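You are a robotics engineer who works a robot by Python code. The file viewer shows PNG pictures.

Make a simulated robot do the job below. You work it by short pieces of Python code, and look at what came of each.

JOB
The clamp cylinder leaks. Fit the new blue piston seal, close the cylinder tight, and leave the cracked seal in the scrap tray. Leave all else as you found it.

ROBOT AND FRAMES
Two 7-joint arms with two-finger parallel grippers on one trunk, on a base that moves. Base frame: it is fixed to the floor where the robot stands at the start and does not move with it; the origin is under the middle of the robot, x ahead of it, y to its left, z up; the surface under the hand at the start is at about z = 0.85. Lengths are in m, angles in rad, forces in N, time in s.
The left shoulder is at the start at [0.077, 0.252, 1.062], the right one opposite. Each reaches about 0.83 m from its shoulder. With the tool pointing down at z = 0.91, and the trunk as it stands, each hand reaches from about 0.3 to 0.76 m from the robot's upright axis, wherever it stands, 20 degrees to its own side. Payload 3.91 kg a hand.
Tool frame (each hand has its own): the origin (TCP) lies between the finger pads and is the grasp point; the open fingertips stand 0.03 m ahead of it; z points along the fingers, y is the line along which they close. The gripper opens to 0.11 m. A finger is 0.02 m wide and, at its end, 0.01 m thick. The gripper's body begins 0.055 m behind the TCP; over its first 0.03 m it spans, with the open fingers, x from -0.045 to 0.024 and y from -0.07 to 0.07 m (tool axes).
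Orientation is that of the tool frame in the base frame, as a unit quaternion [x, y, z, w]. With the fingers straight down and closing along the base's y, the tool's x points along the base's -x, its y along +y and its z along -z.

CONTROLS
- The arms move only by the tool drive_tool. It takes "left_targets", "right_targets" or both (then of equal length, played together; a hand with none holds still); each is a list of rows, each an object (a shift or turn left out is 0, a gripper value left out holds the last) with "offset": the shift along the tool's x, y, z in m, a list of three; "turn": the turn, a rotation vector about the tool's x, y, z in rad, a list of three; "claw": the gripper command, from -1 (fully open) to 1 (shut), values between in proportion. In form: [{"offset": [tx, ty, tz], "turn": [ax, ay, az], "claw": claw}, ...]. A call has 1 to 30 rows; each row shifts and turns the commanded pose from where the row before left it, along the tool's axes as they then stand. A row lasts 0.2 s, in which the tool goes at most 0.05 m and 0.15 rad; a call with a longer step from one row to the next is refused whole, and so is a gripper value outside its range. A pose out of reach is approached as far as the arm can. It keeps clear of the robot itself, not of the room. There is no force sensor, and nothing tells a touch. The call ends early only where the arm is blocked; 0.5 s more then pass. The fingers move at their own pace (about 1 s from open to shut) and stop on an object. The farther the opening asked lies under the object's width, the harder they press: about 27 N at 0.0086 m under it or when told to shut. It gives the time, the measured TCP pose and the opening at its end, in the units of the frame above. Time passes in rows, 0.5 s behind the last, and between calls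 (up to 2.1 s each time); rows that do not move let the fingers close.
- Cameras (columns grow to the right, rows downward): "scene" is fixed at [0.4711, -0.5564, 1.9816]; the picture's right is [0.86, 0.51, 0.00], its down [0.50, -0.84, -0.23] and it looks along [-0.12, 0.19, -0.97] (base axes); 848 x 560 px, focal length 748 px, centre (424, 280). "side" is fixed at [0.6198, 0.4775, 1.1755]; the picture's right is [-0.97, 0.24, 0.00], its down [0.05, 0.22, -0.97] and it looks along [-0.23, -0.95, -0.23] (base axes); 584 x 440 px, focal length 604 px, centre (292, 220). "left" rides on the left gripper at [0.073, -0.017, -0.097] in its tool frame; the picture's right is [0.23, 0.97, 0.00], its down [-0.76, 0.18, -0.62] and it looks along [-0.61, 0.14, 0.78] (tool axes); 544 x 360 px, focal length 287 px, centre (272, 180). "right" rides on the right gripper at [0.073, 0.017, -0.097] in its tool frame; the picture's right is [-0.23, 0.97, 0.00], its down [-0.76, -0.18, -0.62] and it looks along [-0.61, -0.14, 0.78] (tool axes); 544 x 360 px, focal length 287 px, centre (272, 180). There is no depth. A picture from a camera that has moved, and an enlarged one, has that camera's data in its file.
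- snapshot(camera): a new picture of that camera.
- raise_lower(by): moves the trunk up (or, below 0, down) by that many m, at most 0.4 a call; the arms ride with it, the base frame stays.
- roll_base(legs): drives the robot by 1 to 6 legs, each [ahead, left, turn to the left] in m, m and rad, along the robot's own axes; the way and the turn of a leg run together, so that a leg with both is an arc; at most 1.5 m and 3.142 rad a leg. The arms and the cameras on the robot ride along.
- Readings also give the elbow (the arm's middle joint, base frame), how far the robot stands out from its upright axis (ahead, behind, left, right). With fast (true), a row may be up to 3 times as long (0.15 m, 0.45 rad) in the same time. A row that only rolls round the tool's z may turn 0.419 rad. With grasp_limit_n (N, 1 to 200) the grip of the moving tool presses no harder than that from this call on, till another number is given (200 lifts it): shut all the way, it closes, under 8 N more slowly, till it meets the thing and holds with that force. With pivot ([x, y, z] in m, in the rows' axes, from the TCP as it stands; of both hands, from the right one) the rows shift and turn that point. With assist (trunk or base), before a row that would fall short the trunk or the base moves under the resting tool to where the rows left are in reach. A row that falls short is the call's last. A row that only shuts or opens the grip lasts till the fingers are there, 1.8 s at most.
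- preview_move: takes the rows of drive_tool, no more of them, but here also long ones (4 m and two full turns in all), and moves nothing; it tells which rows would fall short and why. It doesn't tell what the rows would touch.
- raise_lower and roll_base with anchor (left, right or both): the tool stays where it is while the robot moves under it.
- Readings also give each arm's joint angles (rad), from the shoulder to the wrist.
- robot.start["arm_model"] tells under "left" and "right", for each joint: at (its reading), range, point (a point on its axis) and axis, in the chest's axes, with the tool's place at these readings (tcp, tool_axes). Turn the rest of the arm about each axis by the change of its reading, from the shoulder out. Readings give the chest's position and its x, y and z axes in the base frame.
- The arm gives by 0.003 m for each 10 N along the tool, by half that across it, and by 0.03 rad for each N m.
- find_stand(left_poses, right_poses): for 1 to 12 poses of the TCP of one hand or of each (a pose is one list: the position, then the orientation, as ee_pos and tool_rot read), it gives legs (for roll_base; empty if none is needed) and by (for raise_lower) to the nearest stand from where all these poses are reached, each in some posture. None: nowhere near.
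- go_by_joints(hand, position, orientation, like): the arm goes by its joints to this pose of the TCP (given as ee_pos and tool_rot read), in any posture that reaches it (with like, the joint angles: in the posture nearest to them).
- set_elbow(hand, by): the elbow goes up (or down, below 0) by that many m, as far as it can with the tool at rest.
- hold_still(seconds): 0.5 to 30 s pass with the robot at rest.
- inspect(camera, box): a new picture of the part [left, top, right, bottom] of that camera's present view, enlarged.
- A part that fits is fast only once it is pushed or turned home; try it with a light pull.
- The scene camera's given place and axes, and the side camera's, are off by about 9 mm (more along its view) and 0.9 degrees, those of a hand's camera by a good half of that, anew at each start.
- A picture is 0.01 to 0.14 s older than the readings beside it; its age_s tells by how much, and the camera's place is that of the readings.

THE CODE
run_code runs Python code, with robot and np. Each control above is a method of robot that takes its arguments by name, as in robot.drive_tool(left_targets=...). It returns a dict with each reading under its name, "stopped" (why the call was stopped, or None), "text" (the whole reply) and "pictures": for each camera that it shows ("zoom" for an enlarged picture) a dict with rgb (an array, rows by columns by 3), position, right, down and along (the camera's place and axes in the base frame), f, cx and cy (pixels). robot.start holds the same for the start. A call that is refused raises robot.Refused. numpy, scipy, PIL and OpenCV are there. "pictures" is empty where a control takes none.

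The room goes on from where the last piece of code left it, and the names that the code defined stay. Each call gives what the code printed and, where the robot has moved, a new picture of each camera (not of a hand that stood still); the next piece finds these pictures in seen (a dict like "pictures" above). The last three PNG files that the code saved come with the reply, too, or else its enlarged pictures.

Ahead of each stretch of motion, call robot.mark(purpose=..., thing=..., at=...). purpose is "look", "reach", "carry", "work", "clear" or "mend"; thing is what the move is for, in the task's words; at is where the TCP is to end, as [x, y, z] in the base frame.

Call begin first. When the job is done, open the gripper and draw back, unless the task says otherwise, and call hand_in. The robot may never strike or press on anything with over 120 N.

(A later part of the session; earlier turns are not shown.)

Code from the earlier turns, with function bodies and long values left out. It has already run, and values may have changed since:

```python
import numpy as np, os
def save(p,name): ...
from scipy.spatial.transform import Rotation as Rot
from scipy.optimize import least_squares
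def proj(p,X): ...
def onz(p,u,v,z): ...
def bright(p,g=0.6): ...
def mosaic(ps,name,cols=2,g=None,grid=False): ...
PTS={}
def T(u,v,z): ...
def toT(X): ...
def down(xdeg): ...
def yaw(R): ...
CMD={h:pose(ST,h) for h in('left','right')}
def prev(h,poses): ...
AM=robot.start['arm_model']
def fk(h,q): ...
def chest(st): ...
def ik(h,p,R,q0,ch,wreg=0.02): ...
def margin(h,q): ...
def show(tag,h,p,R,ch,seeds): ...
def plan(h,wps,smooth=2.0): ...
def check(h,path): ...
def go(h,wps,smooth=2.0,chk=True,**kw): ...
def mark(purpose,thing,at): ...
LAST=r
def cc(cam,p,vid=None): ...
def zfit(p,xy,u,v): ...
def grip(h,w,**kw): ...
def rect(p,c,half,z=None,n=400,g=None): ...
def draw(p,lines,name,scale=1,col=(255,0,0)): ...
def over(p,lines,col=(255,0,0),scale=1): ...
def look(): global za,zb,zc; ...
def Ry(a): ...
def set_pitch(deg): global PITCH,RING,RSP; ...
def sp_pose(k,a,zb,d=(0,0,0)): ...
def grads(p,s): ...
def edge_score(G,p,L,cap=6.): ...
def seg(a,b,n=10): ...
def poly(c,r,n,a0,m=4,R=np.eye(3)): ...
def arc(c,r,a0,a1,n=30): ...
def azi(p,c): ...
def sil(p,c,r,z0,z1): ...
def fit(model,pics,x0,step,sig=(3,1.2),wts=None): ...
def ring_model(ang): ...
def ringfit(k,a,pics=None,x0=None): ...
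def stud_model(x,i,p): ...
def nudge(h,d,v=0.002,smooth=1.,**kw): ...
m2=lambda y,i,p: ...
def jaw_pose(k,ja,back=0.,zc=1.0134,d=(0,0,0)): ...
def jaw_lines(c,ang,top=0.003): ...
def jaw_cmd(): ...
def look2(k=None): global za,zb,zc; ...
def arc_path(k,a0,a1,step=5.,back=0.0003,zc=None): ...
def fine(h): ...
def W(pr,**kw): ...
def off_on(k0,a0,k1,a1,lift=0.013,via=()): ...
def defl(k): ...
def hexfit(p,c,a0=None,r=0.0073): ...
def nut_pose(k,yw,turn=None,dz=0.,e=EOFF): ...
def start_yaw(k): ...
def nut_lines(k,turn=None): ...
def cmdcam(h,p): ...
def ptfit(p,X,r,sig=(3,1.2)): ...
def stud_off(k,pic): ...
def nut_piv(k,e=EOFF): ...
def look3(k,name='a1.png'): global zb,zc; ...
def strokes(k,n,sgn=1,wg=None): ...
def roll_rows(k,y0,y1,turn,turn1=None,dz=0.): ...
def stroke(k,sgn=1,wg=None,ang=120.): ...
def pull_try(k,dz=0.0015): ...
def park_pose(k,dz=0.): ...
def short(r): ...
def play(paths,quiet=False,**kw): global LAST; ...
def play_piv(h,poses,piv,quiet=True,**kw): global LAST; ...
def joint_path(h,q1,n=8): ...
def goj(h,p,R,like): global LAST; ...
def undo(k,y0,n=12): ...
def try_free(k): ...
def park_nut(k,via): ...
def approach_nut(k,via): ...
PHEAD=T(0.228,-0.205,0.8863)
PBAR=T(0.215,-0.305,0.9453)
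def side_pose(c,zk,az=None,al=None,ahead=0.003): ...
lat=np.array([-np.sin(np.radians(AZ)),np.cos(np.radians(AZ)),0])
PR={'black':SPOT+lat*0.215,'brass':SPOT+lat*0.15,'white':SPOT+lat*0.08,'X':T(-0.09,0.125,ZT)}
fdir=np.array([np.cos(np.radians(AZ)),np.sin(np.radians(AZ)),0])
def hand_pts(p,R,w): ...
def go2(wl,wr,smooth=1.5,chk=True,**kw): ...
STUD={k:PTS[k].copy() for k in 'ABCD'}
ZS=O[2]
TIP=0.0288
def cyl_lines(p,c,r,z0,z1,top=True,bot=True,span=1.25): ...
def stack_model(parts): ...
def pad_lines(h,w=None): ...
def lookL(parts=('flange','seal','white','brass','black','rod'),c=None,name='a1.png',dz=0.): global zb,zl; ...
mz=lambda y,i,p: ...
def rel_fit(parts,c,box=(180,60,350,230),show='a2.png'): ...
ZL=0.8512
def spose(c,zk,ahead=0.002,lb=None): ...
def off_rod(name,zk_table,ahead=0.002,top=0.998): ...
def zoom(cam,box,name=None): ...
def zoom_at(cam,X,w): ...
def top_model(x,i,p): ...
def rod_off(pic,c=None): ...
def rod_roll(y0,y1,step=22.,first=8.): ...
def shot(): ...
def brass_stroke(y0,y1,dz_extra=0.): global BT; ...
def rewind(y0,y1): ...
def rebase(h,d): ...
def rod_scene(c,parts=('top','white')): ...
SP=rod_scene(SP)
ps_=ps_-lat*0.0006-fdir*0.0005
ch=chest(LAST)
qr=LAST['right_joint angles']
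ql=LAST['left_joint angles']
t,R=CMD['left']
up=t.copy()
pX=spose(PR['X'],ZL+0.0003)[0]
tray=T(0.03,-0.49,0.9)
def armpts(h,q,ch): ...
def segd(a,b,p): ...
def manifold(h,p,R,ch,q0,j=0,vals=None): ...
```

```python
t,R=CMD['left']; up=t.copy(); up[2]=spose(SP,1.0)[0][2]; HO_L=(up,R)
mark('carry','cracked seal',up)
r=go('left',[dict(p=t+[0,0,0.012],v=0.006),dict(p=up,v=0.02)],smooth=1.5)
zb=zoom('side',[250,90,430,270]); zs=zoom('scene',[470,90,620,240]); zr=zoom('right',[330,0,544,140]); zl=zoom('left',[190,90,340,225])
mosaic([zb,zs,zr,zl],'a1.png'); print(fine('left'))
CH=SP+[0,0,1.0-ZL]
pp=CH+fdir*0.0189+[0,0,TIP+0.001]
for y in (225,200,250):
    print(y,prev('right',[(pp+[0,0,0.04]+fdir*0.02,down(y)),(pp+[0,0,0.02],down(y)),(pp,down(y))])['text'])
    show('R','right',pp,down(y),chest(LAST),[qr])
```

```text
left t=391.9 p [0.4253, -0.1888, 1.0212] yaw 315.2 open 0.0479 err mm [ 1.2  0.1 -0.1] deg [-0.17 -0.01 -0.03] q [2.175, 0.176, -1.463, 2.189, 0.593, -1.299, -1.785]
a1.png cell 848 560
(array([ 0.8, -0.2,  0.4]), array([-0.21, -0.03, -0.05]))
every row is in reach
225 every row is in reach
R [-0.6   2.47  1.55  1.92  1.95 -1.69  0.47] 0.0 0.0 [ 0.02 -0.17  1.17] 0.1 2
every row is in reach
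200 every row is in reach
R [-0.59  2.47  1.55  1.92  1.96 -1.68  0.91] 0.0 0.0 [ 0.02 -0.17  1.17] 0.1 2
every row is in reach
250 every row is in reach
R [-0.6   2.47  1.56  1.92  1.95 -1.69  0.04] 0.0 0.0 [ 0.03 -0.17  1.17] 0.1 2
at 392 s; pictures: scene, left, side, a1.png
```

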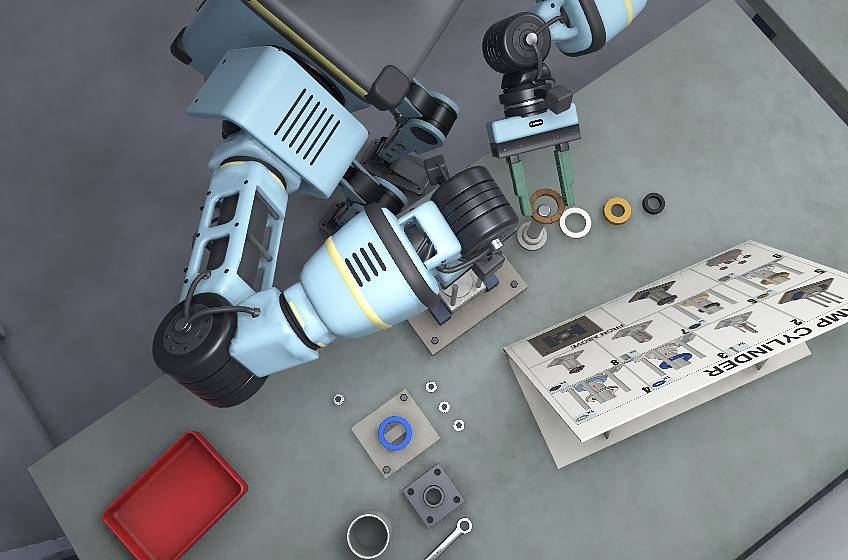

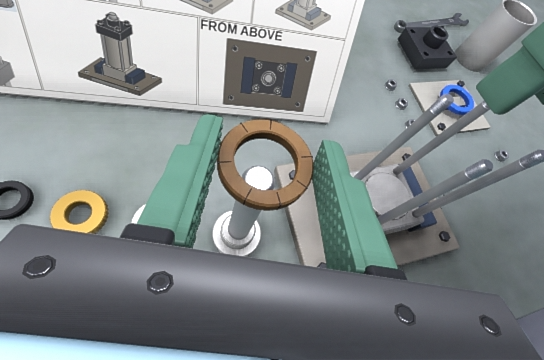

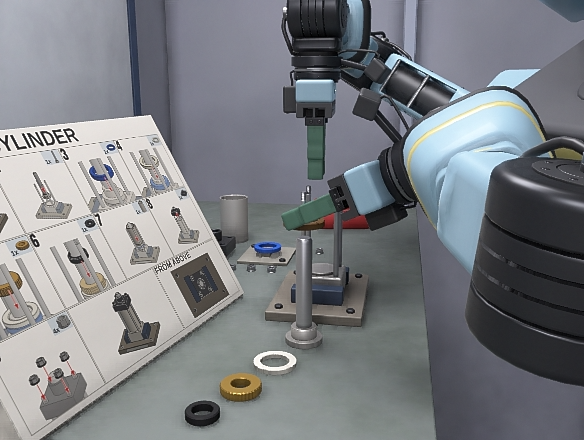

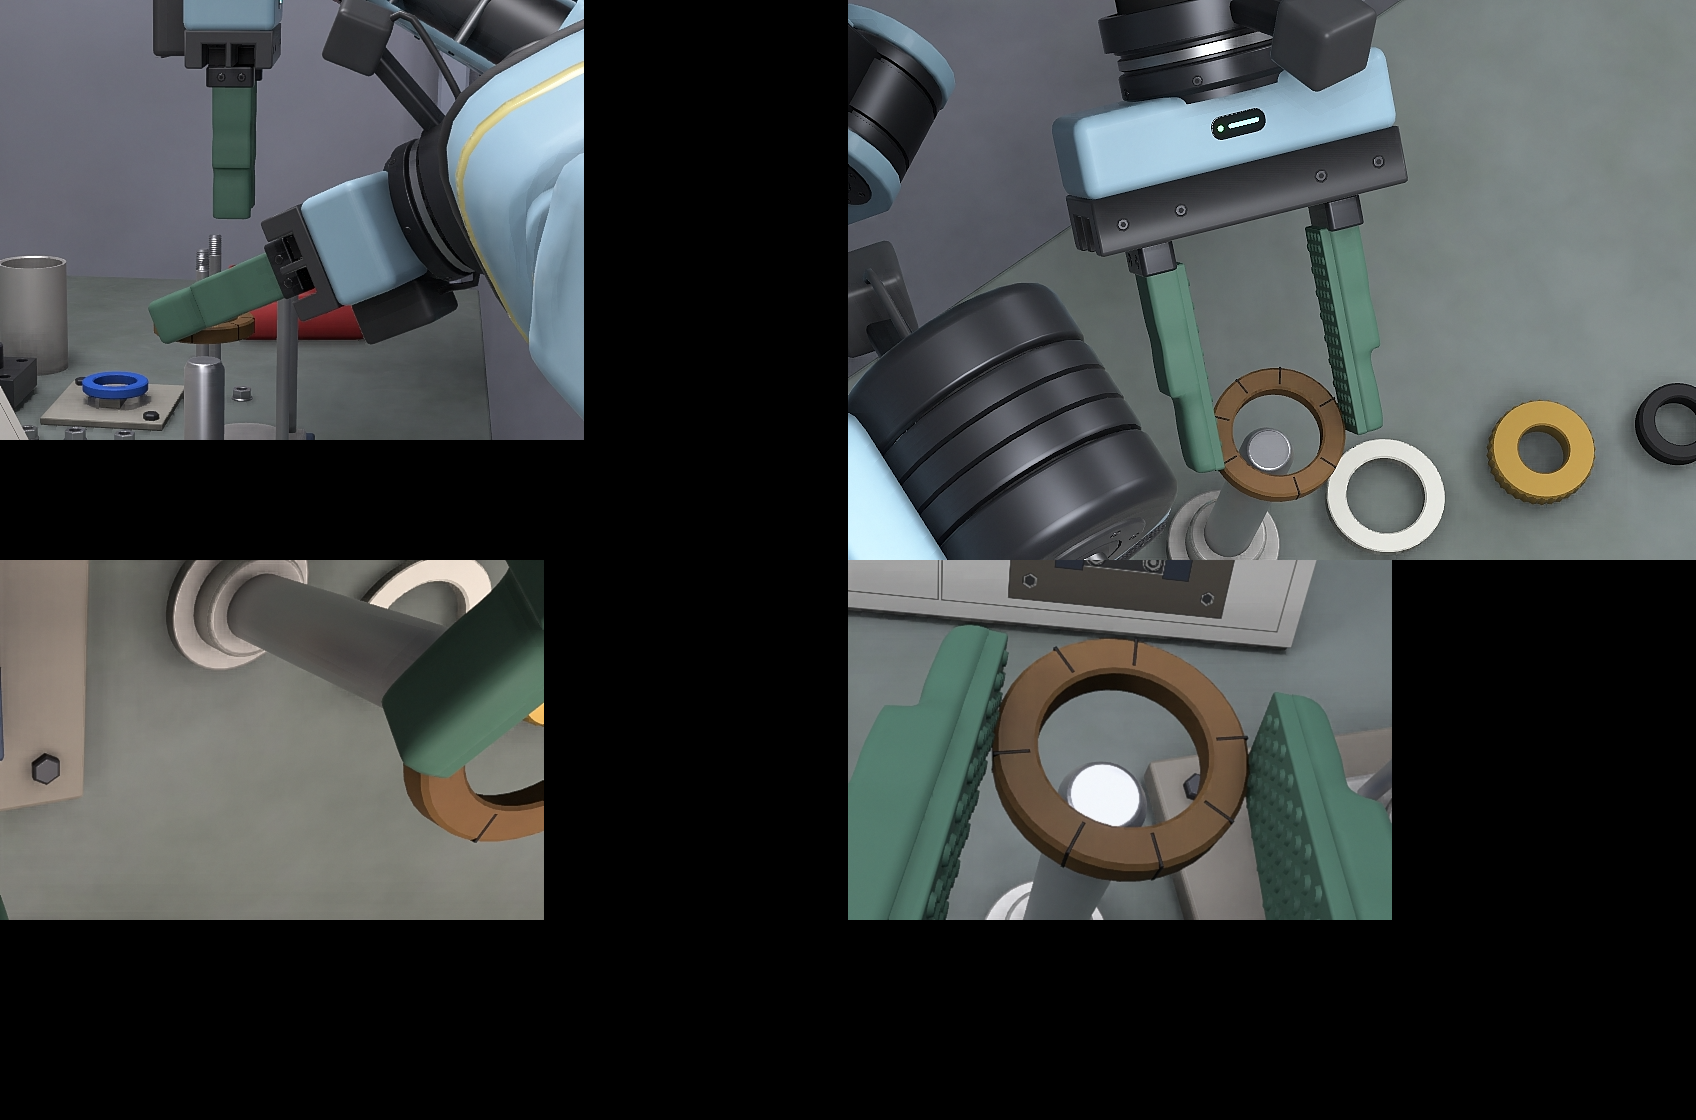

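```python
ps=cc('side',zb); pc=cc('scene',zs)
for (u,v) in [(469,92),(527,58),(424,58),(470,20)]:
    for z in (1.12,1.135,1.15):
        X=onz(pc,u,v,z); print((u,v),z,'ahead %.3f lat %.3f'%((X-SP)@fdir,(X-SP)@lat),np.round(proj(ps,X)))
for (u,v) in [(252,257),(559,182),(240,197),(546,122)]:
    X=onz(pc,u,v,1.06); print('body',(u,v),'ahead %.3f lat %.3f'%((X-SP)@fdir,(X-SP)@lat))
z1=zoom_at('scene',PTS['seal'],100); z2=zoom_at('side',PTS['seal'],70); z3=zoom('scene',[70,400,290,560]); z4=zoom('right',[80,140,180,210])
mosaic([z1,z2,z3,z4],'a1.png',g=0.8)
```

```text
(469, 92) 1.12 ahead -0.077 lat 0.019 [340.  92.]
(469, 92) 1.135 ahead -0.071 lat 0.014 [332.  56.]
(469, 92) 1.15 ahead -0.065 lat 0.010 [325.  20.]
(527, 58) 1.12 ahead -0.084 lat 0.041 [332.  97.]
(527, 58) 1.135 ahead -0.078 lat 0.036 [324.  59.]
(527, 58) 1.15 ahead -0.072 lat 0.031 [317.  22.]
(424, 58) 1.12 ahead -0.093 lat 0.008 [383.  92.]
(424, 58) 1.135 ahead -0.087 lat 0.004 [375.  56.]
(424, 58) 1.15 ahead -0.080 lat -0.000 [366.  20.]
(470, 20) 1.12 ahead -0.102 lat 0.027 [386.  96.]
(470, 20) 1.135 ahead -0.096 lat 0.022 [377.  59.]
(470, 20) 1.15 ahead -0.089 lat 0.017 [368.  22.]
body (252, 257) ahead -0.062 lat -0.054
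body (559, 182) ahead -0.061 lat 0.057
body (240, 197) ahead -0.084 lat -0.052
body (546, 122) ahead -0.084 lat 0.059
a1.png cell 848 560
at 392 s; pictures: a1.png
```

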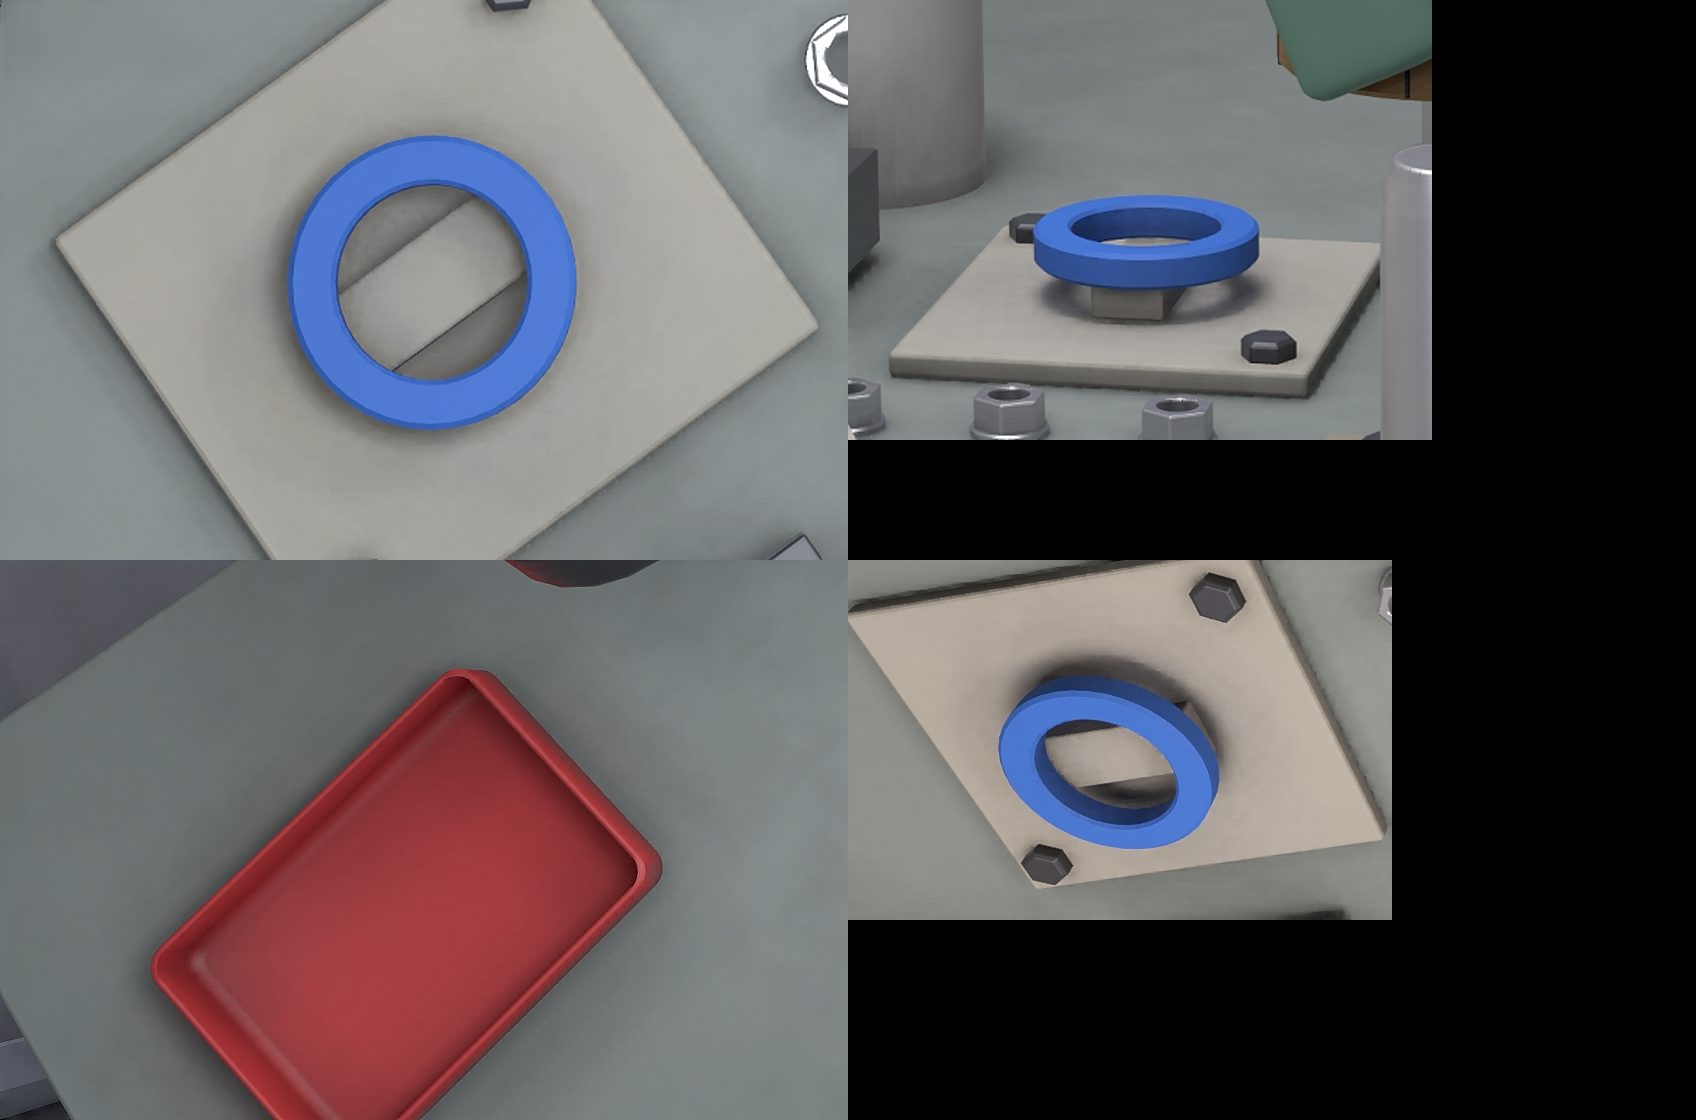

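```python
CH=SP+[0,0,1.0-ZL]; HO_R=(CH+[0,0,TIP+0.0007],down(225)); pp=HO_R[0]
mark('reach','cracked seal',pp)
r=go('right',[dict(p=pp+fdir*0.045-lat*0.03+[0,0,0.037],R=down(222),w=0.06,v=0.03),dict(p=pp+fdir*0.028+[0,0,0.032],R=down(225),v=0.02),dict(p=pp+fdir*0.002+[0,0,0.014],v=0.01)],smooth=1.5)
def ring_m(r0=0.0165,r1=0.0238):
    return lambda y,i,p:[arc(np.r_[y[:2],ZR],r0,0,6.283,50),arc(np.r_[y[:2],ZR],r1,0,6.283,50)]
ZR=1.0074
zb=zoom('side',[250,70,430,270]); zr=zoom('right',[190,80,370,220]); zl=zoom('left',[170,60,380,225])
q=cmdcam('right',zr); y=fit(ring_m(),[q],CH[:2],[0.0007]*2); d=np.r_[y-CH[:2],0]*1000; print('ring seen by right: ahead %.1f left %.1f'%(d@fdir,d@lat))
mosaic([zb,over(q,ring_m()(y,0,q)),zl],'a1.png'); print(fine('right'))
```

```text
right t=395.3 p [0.4398, -0.205, 1.0426] yaw 225.3 open 0.0595 err mm [ 0.6 -1.2 -0.9] deg [0.06 0.15 0.28] q [-0.454, 2.498, 1.435, 1.923, 2.054, -1.609, 0.469]
ring seen by right: ahead -0.3 left -0.1
a1.png cell 584 440
(array([ 0.3, -1.1, -1.3]), array([0.08, 0.1 , 0.21]))
at 395 s; pictures: scene, right, side, a1.png
```

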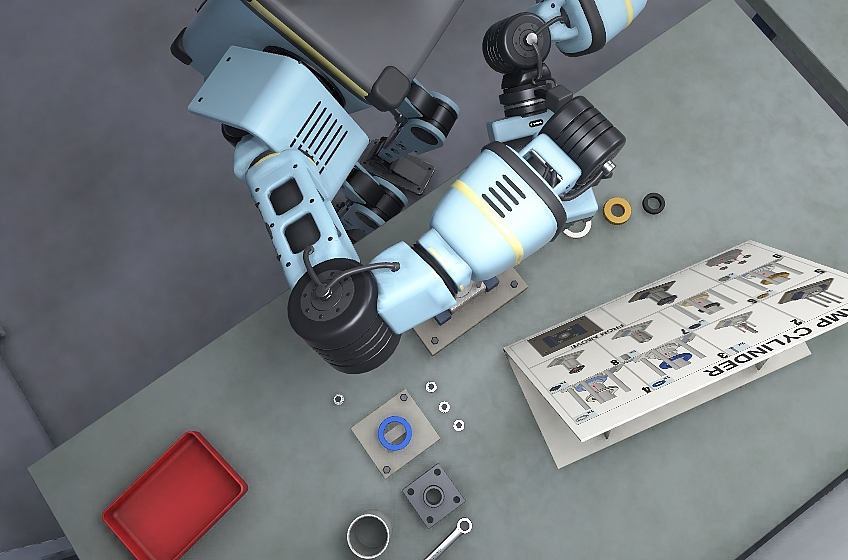

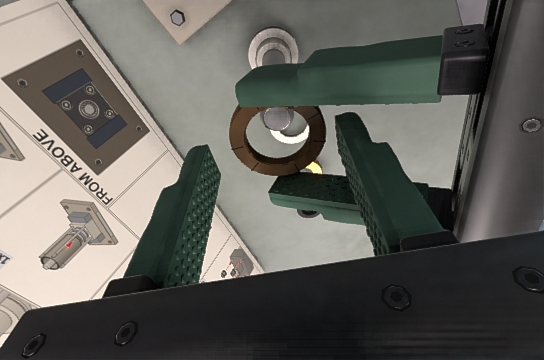

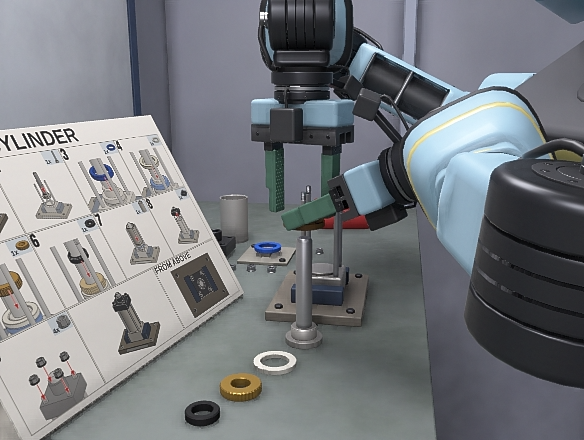

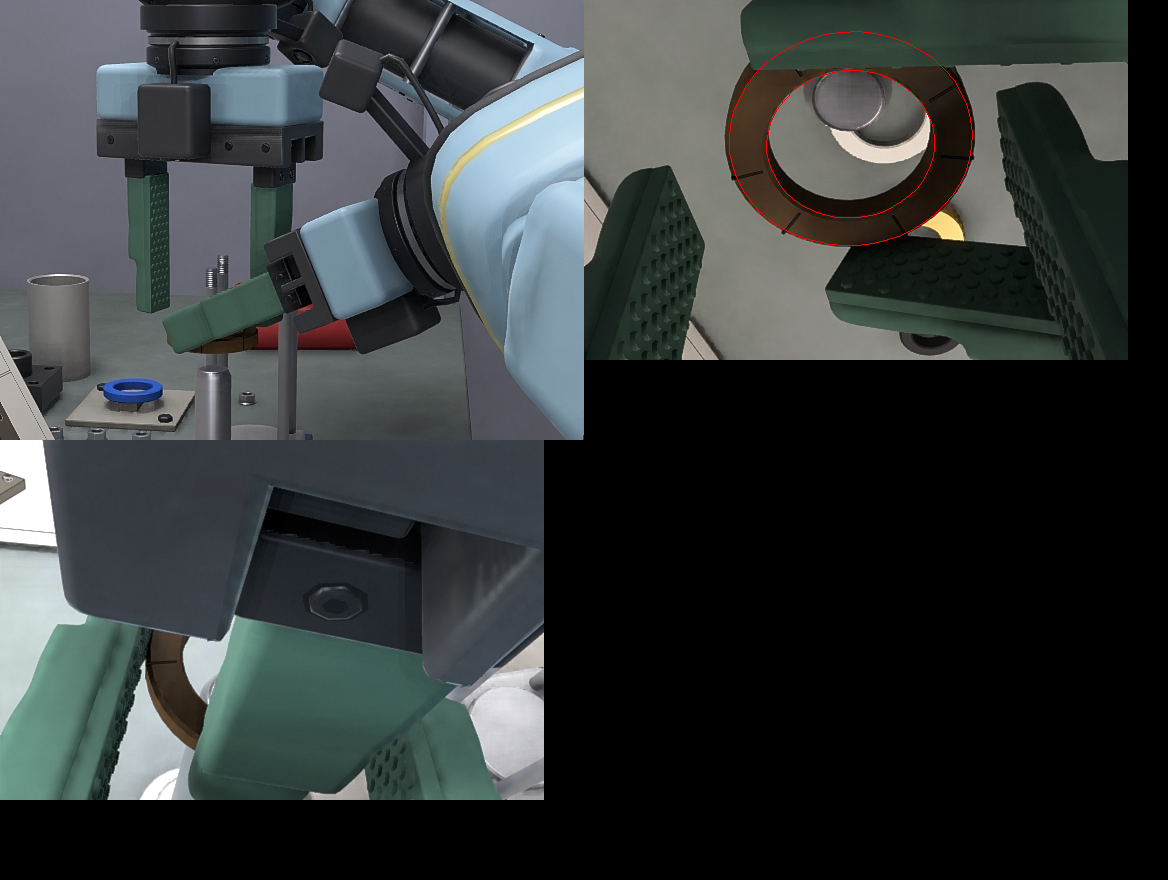

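```python
HO_R=(CH+[0,0,TIP+0.0018],down(225)); pp=HO_R[0]
r=go('right',[dict(p=pp,w=0.056,v=0.006)],smooth=1.,quiet=True)
r=grip('right',0.042)
mark('clear','cracked seal',CMD['left'][0])
r=grip('left',0.060)
zb=zoom('side',[250,70,430,270]); zr=zoom('right',[190,80,370,220]); mosaic([zb,zr],'a1.png')
pc=cc('scene',z3); cs=[onz(pc,u,v-560,0.885) for u,v in [(460,665),(655,868),(148,968)]]
print([np.round(toT(c),3) for c in cs]); TRAY=(cs[1]+cs[2])/2; print(TRAY,toT(TRAY))
print('floor corner z',zfit(pc,cs[2][:2]+0.1*(TRAY-cs[2])[:2],200,962-560))
```

```text
right t=397.4 p [0.4387, -0.2037, 1.0309] yaw 225.3 open 0.0483 err mm [ 1.  -1.3  0.3] deg [0.06 0.15 0.28] q [-0.485, 2.492, 1.44, 1.95, 2.026, -1.595, 0.489]
left t=398.0 p [0.4255, -0.1888, 1.021] yaw 315.3 open 0.0601 err mm [ 1.4  0.1 -0.3] deg [-0.26  0.03 -0.08] q [2.176, 0.176, -1.461, 2.189, 0.595, -1.299, -1.787]
a1.png cell 584 440
[array([-0.05 , -0.436,  0.885]), array([ 0.064, -0.414,  0.885]), array([-0.022, -0.6  ,  0.885])]
[ 0.19036521 -0.80626966  0.885     ] [ 0.02135113 -0.50739713  0.885     ]
floor corner z (np.float64(0.8601000000000001), np.float64(4.490720473556931))
at 398 s; pictures: scene, right, left, side, a1.png
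```

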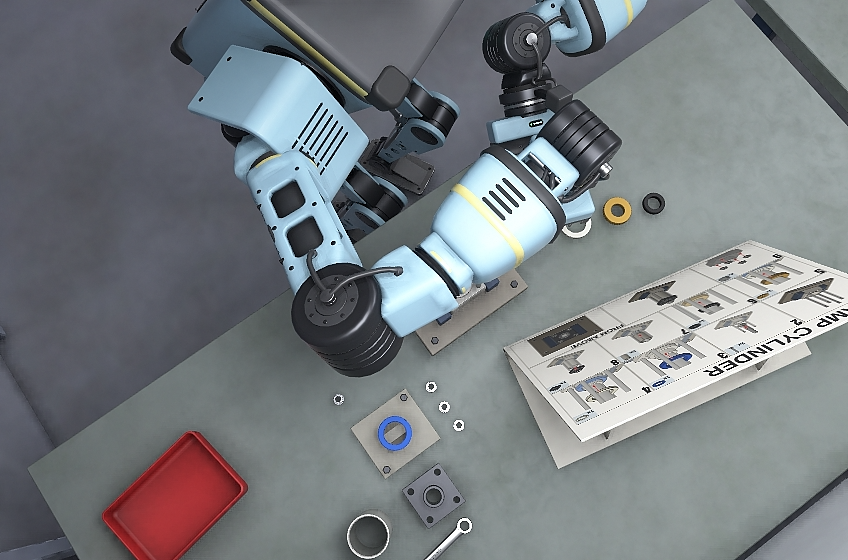

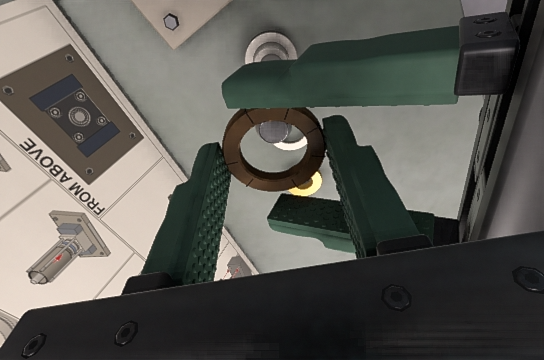

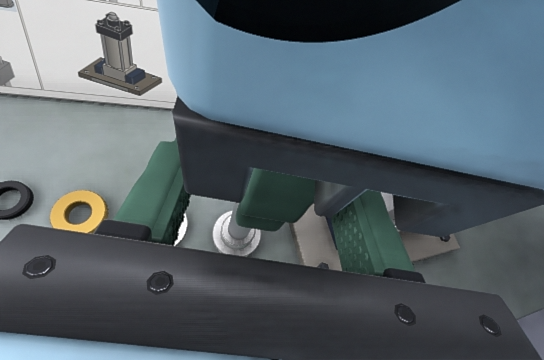

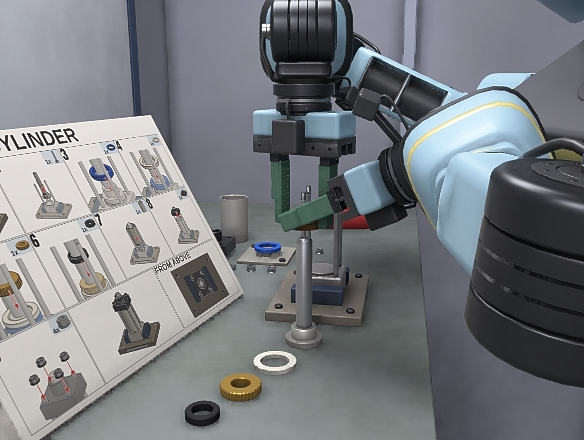

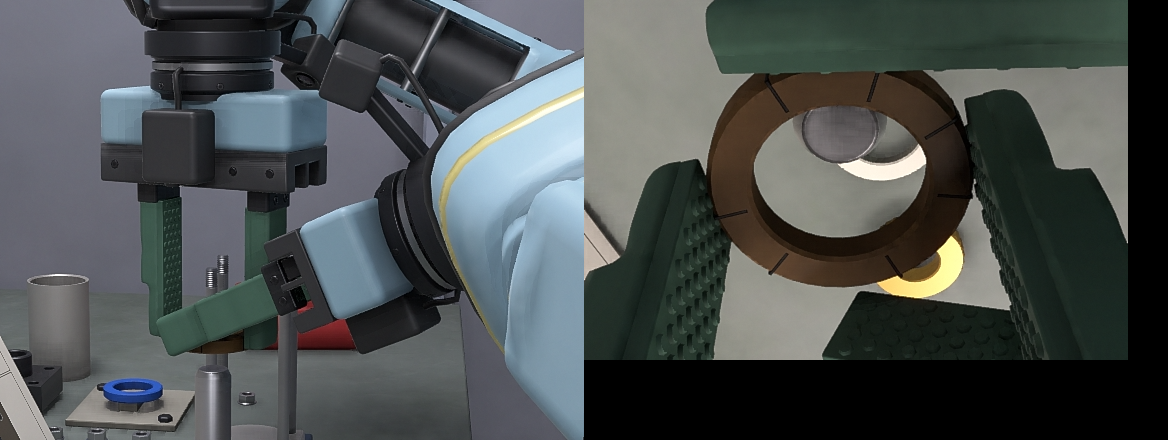

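```python
pt=T(0.018,-0.487,0.8545+TIP+0.001); t=CMD['right'][0]
mark('carry','cracked seal',pt)
r=go('right',[dict(p=t+[0,0,0.02]+fdir*0.003,v=0.012),dict(p=t+[0,0,0.048]+fdir*0.025,v=0.025),dict(p=T(0.025,0.0,1.085)),dict(p=T(0.02,-0.12,1.07)),dict(p=T(0.018,-0.42,0.985)),dict(p=pt+[0,0,0.06],v=0.035),dict(p=pt+[0,0,0.008],v=0.018)],smooth=2.0)
zr=robot.snapshot(camera='right')['pictures']['right']; zb=zoom('side',[300,160,390,240]); save(zb,'a1.png'); print(LAST['right_elbow'])
```

```text
right t=405.0 p [0.1973, -0.7881, 0.8923] yaw 225.4 open 0.0483 err mm [ 1.7 -1.8 -0. ] deg [0.06 0.15 0.39] q [1.684, 2.11, -1.361, 1.593, 1.796, -1.391, -1.304]
[-0.0528, -0.6157, 1.1313]
at 405 s; pictures: scene, right, side, a1.png
```

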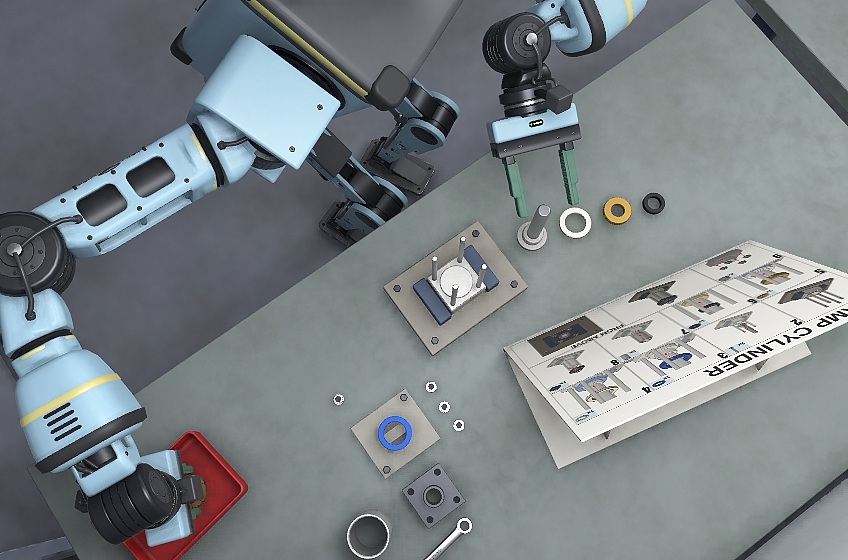

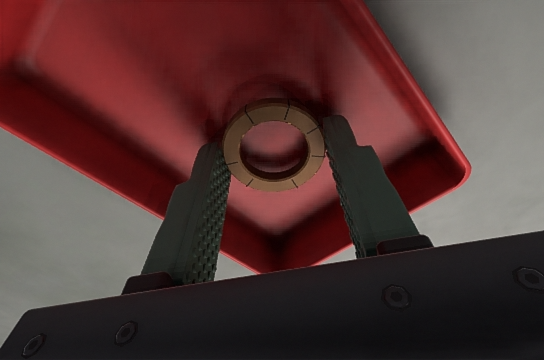

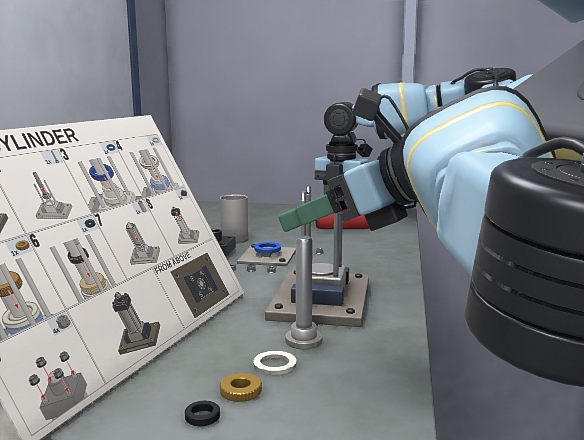

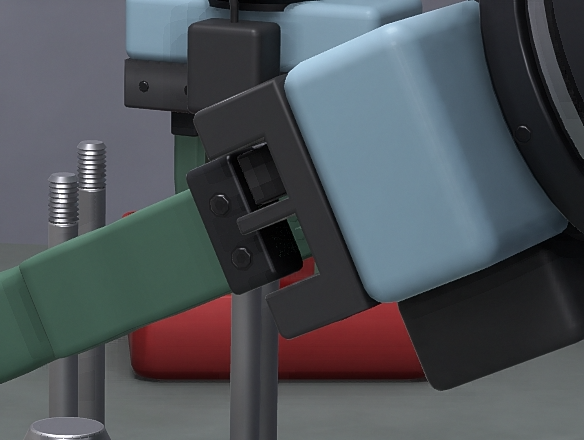

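```python
r=go('right',[dict(p=pt,v=0.004)],smooth=1.,chk=False)
print(fine('right'))
mark('clear','cracked seal',pt+[0,0,0.06])
r=grip('right',0.060)
zr=zoom('right',[190,80,370,220]); save(bright(zr,0.7),'a1.png')
SN=PTS['seal'].copy(); pg=SN+[0,0,-0.0077+0.0012+TIP]; R=down(225); pp=HO_R[0]
way=[(pt+[0,0,0.07],R),(pg+[-0.06,-0.06,0.07],R),(pg+[0,0,0.03],R),(pg,R),(pg+[0,0,0.05],R),(T(0.05,-0.12,1.04),R),(T(0.03,0.0,1.085),R),(pp+[0,0,0.048]+fdir*0.025,R),(pp,R)]
print(prev('right',way)['text']); print(toT(SN), toT(PBAR), toT(PHEAD))
```

```text
right t=405.7 p [0.1981, -0.7878, 0.8864] yaw 225.3 open 0.0483 err mm [ 2.5 -1.5  2.1] deg [0.06 0.15 0.28] q [1.686, 2.107, -1.379, 1.592, 1.796, -1.372, -1.306]
(array([ 1.7, -1.3,  1.9]), array([0.02, 0.14, 0.22]))
right t=406.3 p [0.1957, -0.786, 0.8841] yaw 225.3 open 0.0599 err mm [ 0.1  0.3 -0.2] deg [0.   0.   0.28] q [1.686, 2.108, -1.384, 1.593, 1.794, -1.367, -1.304]
every row is in reach
every row is in reach
[ 0.12430785 -0.20034693  0.87256916] [ 0.2149346  -0.30508167  0.9453    ] [ 0.2279346  -0.20508167  0.8863    ]
at 406 s; pictures: scene, right, side, a1.png
```

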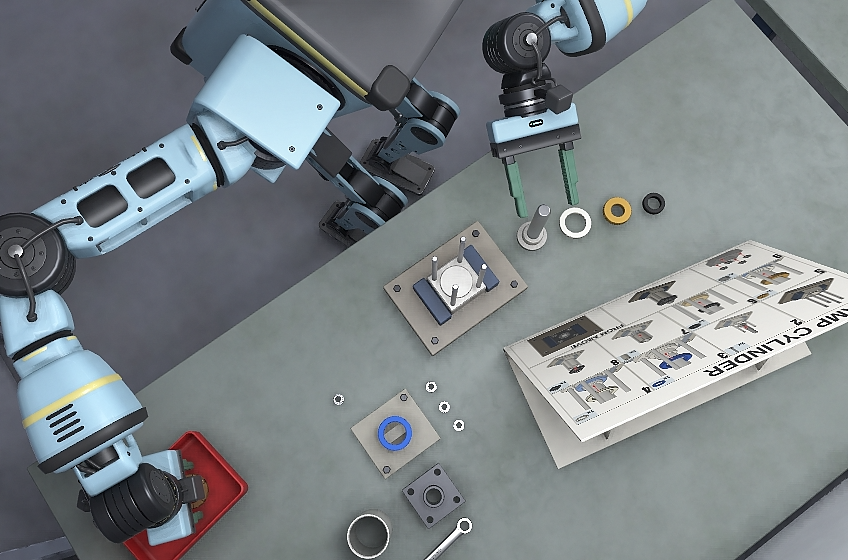

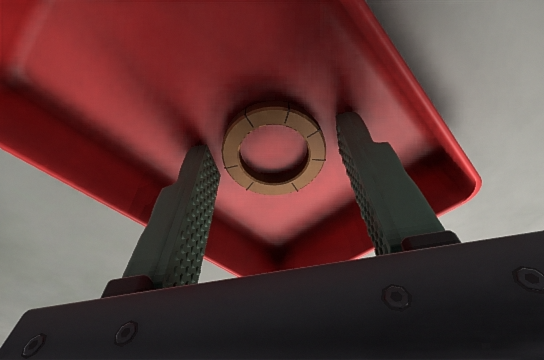

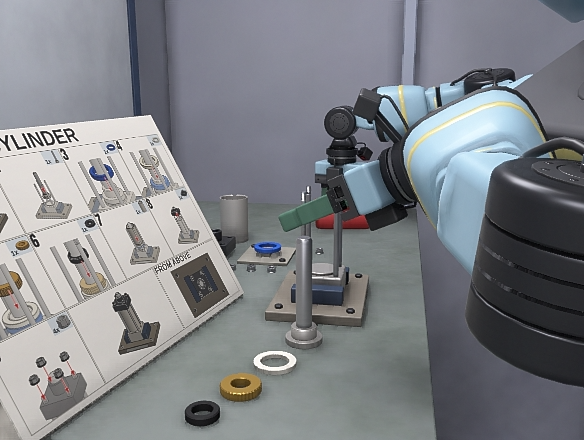

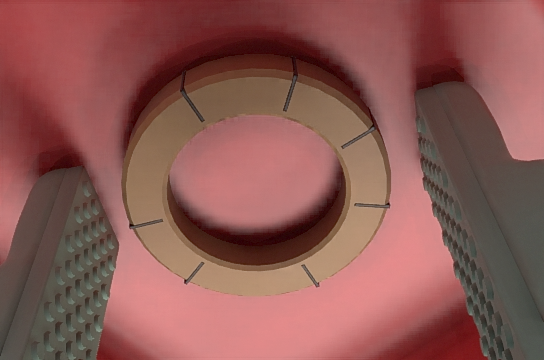

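```python
mark('reach','new blue piston seal',pg)
r=go('right',[dict(p=pt+[0,0,0.02],v=0.015),dict(p=pt+[0.005,0.005,0.062],v=0.03),dict(p=pg+[-0.03,-0.03,0.06],w=0.062),dict(p=pg+[0,0,0.032],v=0.03),dict(p=pg+[0,0,0.014],v=0.012)],smooth=1.8)
ZR=SN[2]; zr=zoom('right',[190,80,370,220]); zb=zoom_at('side',SN,70)
q=cmdcam('right',zr); y=fit(ring_m(),[q],SN[:2],[0.0007]*2); d=np.r_[y-SN[:2],0]*1000; print('ring seen by right: ahead %.1f left %.1f'%(d@fdir,d@lat))
mosaic([zb,over(q,ring_m()(y,0,q))],'a1.png'); print(fine('right'),LAST['right_elbow'])
```

```text
right t=409.4 p [0.4099, -0.5679, 0.9079] yaw 225.0 open 0.0623 err mm [ 1.  -0.6 -1. ] deg [-0.17 -0.19  0.03] q [1.489, 1.548, -0.806, 1.902, 1.593, -1.688, -0.436]
ring seen by right: ahead -0.8 left 0.8
a1.png cell 584 440
(array([ 0.7, -0.3, -1.7]), array([-0.15, -0.1 ,  0.02])) [0.1119, -0.6437, 1.0598]
at 409 s; pictures: scene, right, side, a1.png
```

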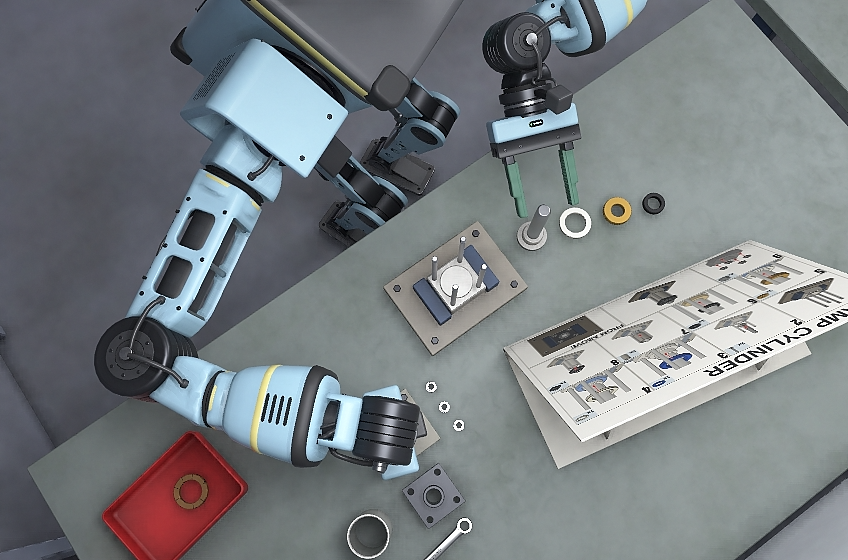

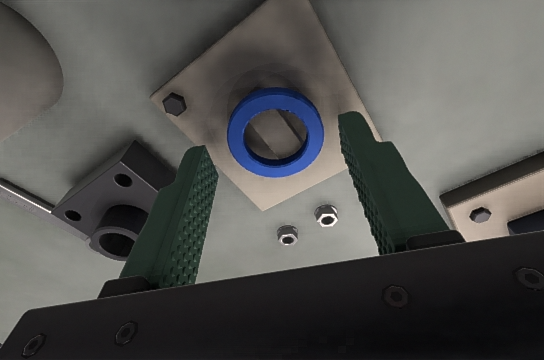

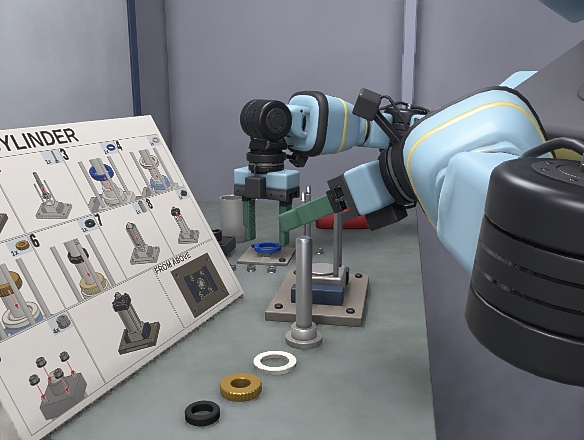

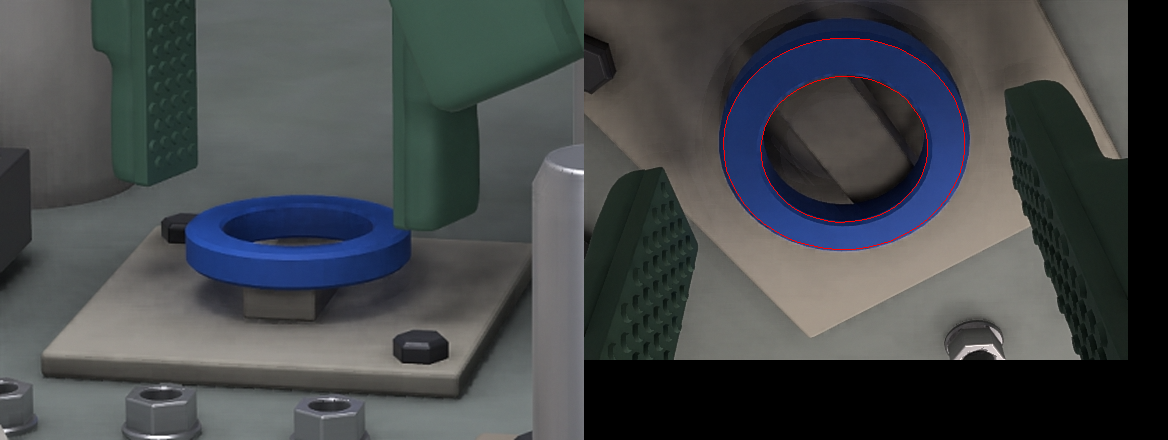

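```python
pg2=pg-fdir*0.0008+lat*0.0003+[0,0,0.0003]
r=go('right',[dict(p=pg2+[0,0,0.006],w=0.057,v=0.007),dict(p=pg2,w=0.055,v=0.005)],smooth=1.,chk=False,quiet=True)
r=grip('right',0.042)
zr=zoom('right',[190,80,370,220]); zb=zoom_at('side',SN,70); mosaic([zb,zr],'a1.png',g=0.8)
R=down(225); pp=HO_R[0]
wps=[dict(p=pg2+[0,0,0.012],v=0.01),dict(p=pg2+[0,0.005,0.07],v=0.035),dict(p=T(0.075,-0.125,1.05)),dict(p=T(0.04,-0.03,1.085)),dict(p=pp+[0,0,0.048]+fdir*0.03-lat*0.01),dict(p=pp+[0,0,0.028]+fdir*0.008,v=0.018),dict(p=pp+[0,0,0.014],v=0.01)]
print(check('right',plan('right',wps,1.8)))
```

```text
right t=411.8 p [0.4089, -0.5674, 0.8939] yaw 225.0 open 0.0481 err mm [ 0.4 -0.9 -1.3] deg [-0.11 -0.04  0.03] q [1.464, 1.555, -0.824, 1.911, 1.585, -1.646, -0.433]
a1.png cell 584 440
True
at 412 s; pictures: scene, right, side, a1.png
```

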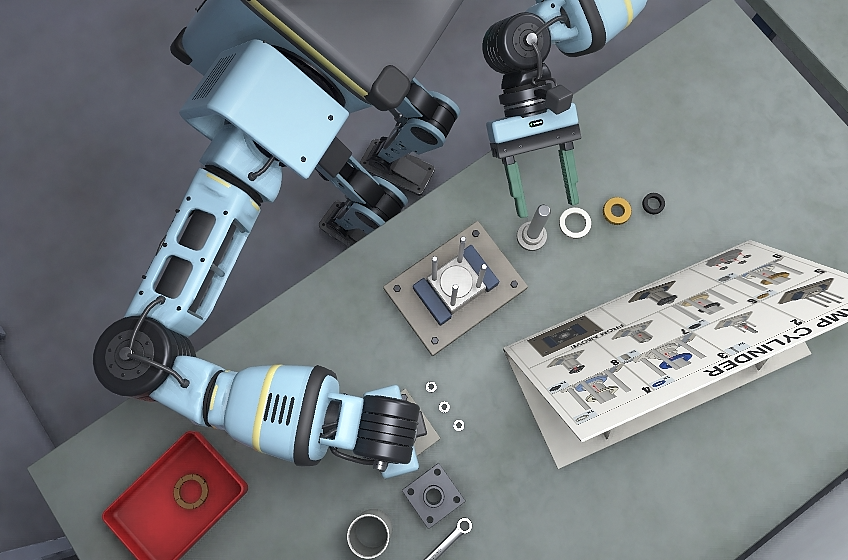

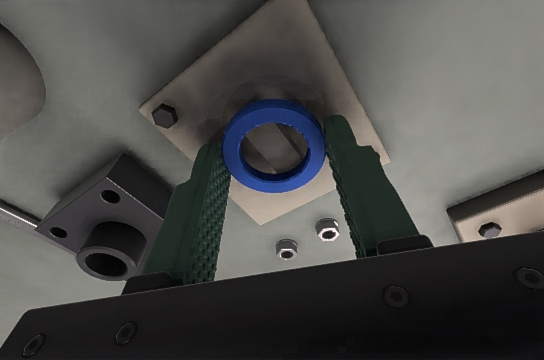

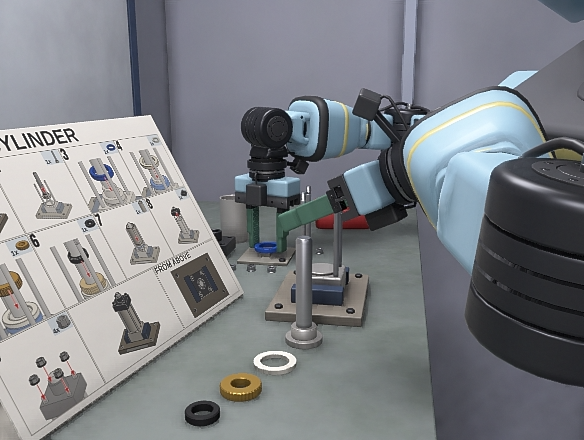

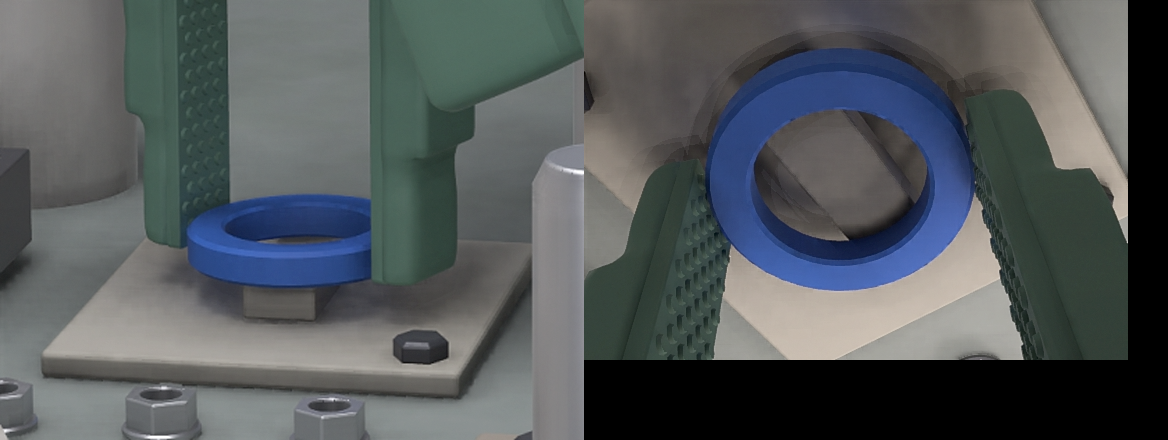

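```python
ch=chest(LAST); q0=np.array(LAST['right_joint angles'])
def jp(h,qa,qb,n=8):
    for s in np.linspace(0,1,n+1):
        q=qa+(qb-qa)*s; a,b,pts=fk(h,q); R=ch[1]@b; print(np.round(toT(ch[0]+ch[1]@a),3),'lean %.1f yaw %.0f'%(np.degrees(np.arccos(-R[2,2])),yaw(R)),'elbow',np.round(toT(ch[0]+ch[1]@pts[3]),2))
qa=ik('right',pg2+[0,0,0.05],down(225),q0,ch)[0]; print(np.round(qa,2))
pe=pp+[0,0,0.05]+fdir*0.045-lat*0.07; print(toT(pe))
for q,c in manifold('right',pe,down(225),ch,[-0.45,2.3,1.4,1.9,2.0,-1.6,0.45],0,np.arange(-0.6,0.7,0.2)): print(np.round(q,2),round(c,4),margin('right',q))
pe2=T(0.06,-0.07,1.07)
for q,c in manifold('right',pe2,down(225),ch,[-0.45,2.0,1.4,1.9,2.0,-1.6,0.45],0,np.arange(-0.4,1.7,0.25)): print(np.round(q,2),round(c,4),margin('right',q),np.round(armpts('right',q,ch)[3],2))
qb=manifold('right',pe,down(225),ch,[-0.45,2.3,1.4,1.9,2.0,-1.6,0.45],0,[-0.3,-0.1])[-1][0]; jp('right',qa,qb)
```

```text
[ 1.77  1.53 -0.97  1.89  1.63 -1.8  -0.43]
[0.01965463 0.06340294 1.0806    ]
[-0.6   2.28  1.74  1.98  2.02 -1.89  0.43] 0.0 (np.float64(0.12), 6)
[-0.4   2.28  1.49  1.98  2.09 -1.76  0.36] 0.0 (np.float64(0.24), 6)
[-0.2   2.31  1.24  1.98  2.16 -1.64  0.29] 0.0 (np.float64(0.26), 2)
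[ 0.    2.37  0.98  1.98  2.26 -1.51  0.19] 0.0 (np.float64(0.19), 2)
[ 0.2   2.51  0.7   1.98  2.41 -1.35  0.03] 0.0 (np.float64(0.05), 2)
[ 0.4   2.82  0.34  1.98  2.75 -1.14 -0.31] 0.0 (np.float64(-0.26), 2)
[ 0.49  3.26  0.    1.99  3.28 -1.07 -0.84] 0.6622 (np.float64(-0.7), 2)
[-0.4   1.92  1.5   2.    1.98 -1.93  0.06] 0.0 (np.float64(0.08), 6) [ 0.19 -0.62  1.14]
[-0.15  1.94  1.2   2.    2.02 -1.84  0.01] 0.0 (np.float64(0.17), 6) [ 0.18 -0.61  1.17]
[ 0.1   1.99  0.89  2.    2.08 -1.74 -0.04] 0.0 (np.float64(0.27), 6) [ 0.16 -0.61  1.2 ]
[ 0.35  2.13  0.53  2.    2.18 -1.57 -0.14] 0.0 (np.float64(0.43), 2) [ 0.14 -0.59  1.24]
[ 0.55  2.64  0.    2.01  2.59 -1.17 -0.56] 0.1442 (np.float64(-0.08), 2) [ 0.11 -0.47  1.35]
[ 0.6   2.6   0.    2.04  2.56 -1.16 -0.53] 3.8905 (np.float64(-0.04), 2) [ 0.1  -0.48  1.35]
[ 0.65  2.55  0.    2.08  2.51 -1.16 -0.49] 12.6292 (np.float64(0.02), 2) [ 0.08 -0.5   1.34]
[ 0.72  2.48  0.    2.12  2.45 -1.18 -0.44] 26.1856 (np.float64(0.09), 2) [ 0.07 -0.52  1.33]
[ 0.81  2.34  0.    2.16  2.35 -1.22 -0.36] 44.1631 (np.float64(0.22), 2) [ 0.05 -0.55  1.3 ]
code115:4: RuntimeWarning: invalid value encountered in arccos
  q=qa+(qb-qa)*s; a,b,pts=fk(h,q); R=ch[1]@b; print(np.round(toT(ch[0]+ch[1]@a),3),'lean %.1f yaw %.0f'%(np.degrees(np.arccos(-R[2,2])),yaw(R)),'elbow',np.round(toT(ch[0]+ch[1]@pts[3]),2))
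[ 0.124 -0.2    0.945] lean nan yaw 225 elbow [-0.11 -0.39  1.06]
[ 0.112 -0.222  0.967] lean 2.2 yaw 217 elbow [-0.14 -0.4   1.08]
[ 0.103 -0.234  0.998] lean 3.6 yaw 210 elbow [-0.16 -0.41  1.11]
[ 0.098 -0.227  1.035] lean 5.5 yaw 207 elbow [-0.16 -0.4   1.15]
[ 0.095 -0.199  1.069] lean 7.6 yaw 206 elbow [-0.16 -0.39  1.19]
[ 0.092 -0.149  1.093] lean 9.0 yaw 208 elbow [-0.14 -0.36  1.22]
[ 0.082 -0.083  1.102] lean 8.7 yaw 212 elbow [-0.12 -0.33  1.25]
[ 0.059 -0.009  1.096] lean 5.8 yaw 218 elbow [-0.08 -0.28  1.26]
[0.02  0.063 1.081] lean nan yaw 225 elbow [-0.04 -0.24  1.25]
at 412 s; pictures: none, as the robot has not moved
```

```python
qb=manifold('right',pe,down(225),ch,[-0.45,2.3,1.4,1.9,2.0,-1.6,0.45],0,[-0.25])[-1][0]
mark('carry','new blue piston seal',pp)
r=go('right',[dict(p=pg2+[0,0,0.01],v=0.01),dict(p=pg2+[0,0,0.05],v=0.03)],smooth=1.2,quiet=True)
r=goj('right',pe,down(225),qb)
r=go('right',[dict(p=pp+[0,0,0.042]+fdir*0.025-lat*0.004,v=0.03),dict(p=pp+[0,0,0.026]+fdir*0.006,v=0.015),dict(p=pp+[0,0,0.012],v=0.008)],smooth=1.5)
zb=zoom('side',[265,185,355,253]); zr=zoom('right',[190,80,370,220]); mosaic([zb,zr],'a1.png',g=0.8); print(fine('right'))
```

```text
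right t=417.8 p [0.4194, -0.2836, 1.0804] yaw 224.9 open 0.0481 err mm [-0.7  0.1 -0.2] deg [-0.04  0.11 -0.08] q [-0.192, 2.307, 1.234, 1.979, 2.168, -1.639, 0.288]
right t=419.7 p [0.4395, -0.2019, 1.042] yaw 224.9 open 0.0481 err mm [ 1.8  0.5 -0.6] deg [-0.19  0.17 -0.08] q [-0.288, 2.536, 1.232, 1.927, 2.149, -1.482, 0.408]
a1.png cell 584 440
(array([ 0.6,  0.4, -0.7]), array([-0.19,  0.16, -0.13]))
at 420 s; pictures: scene, right, side, a1.png
```

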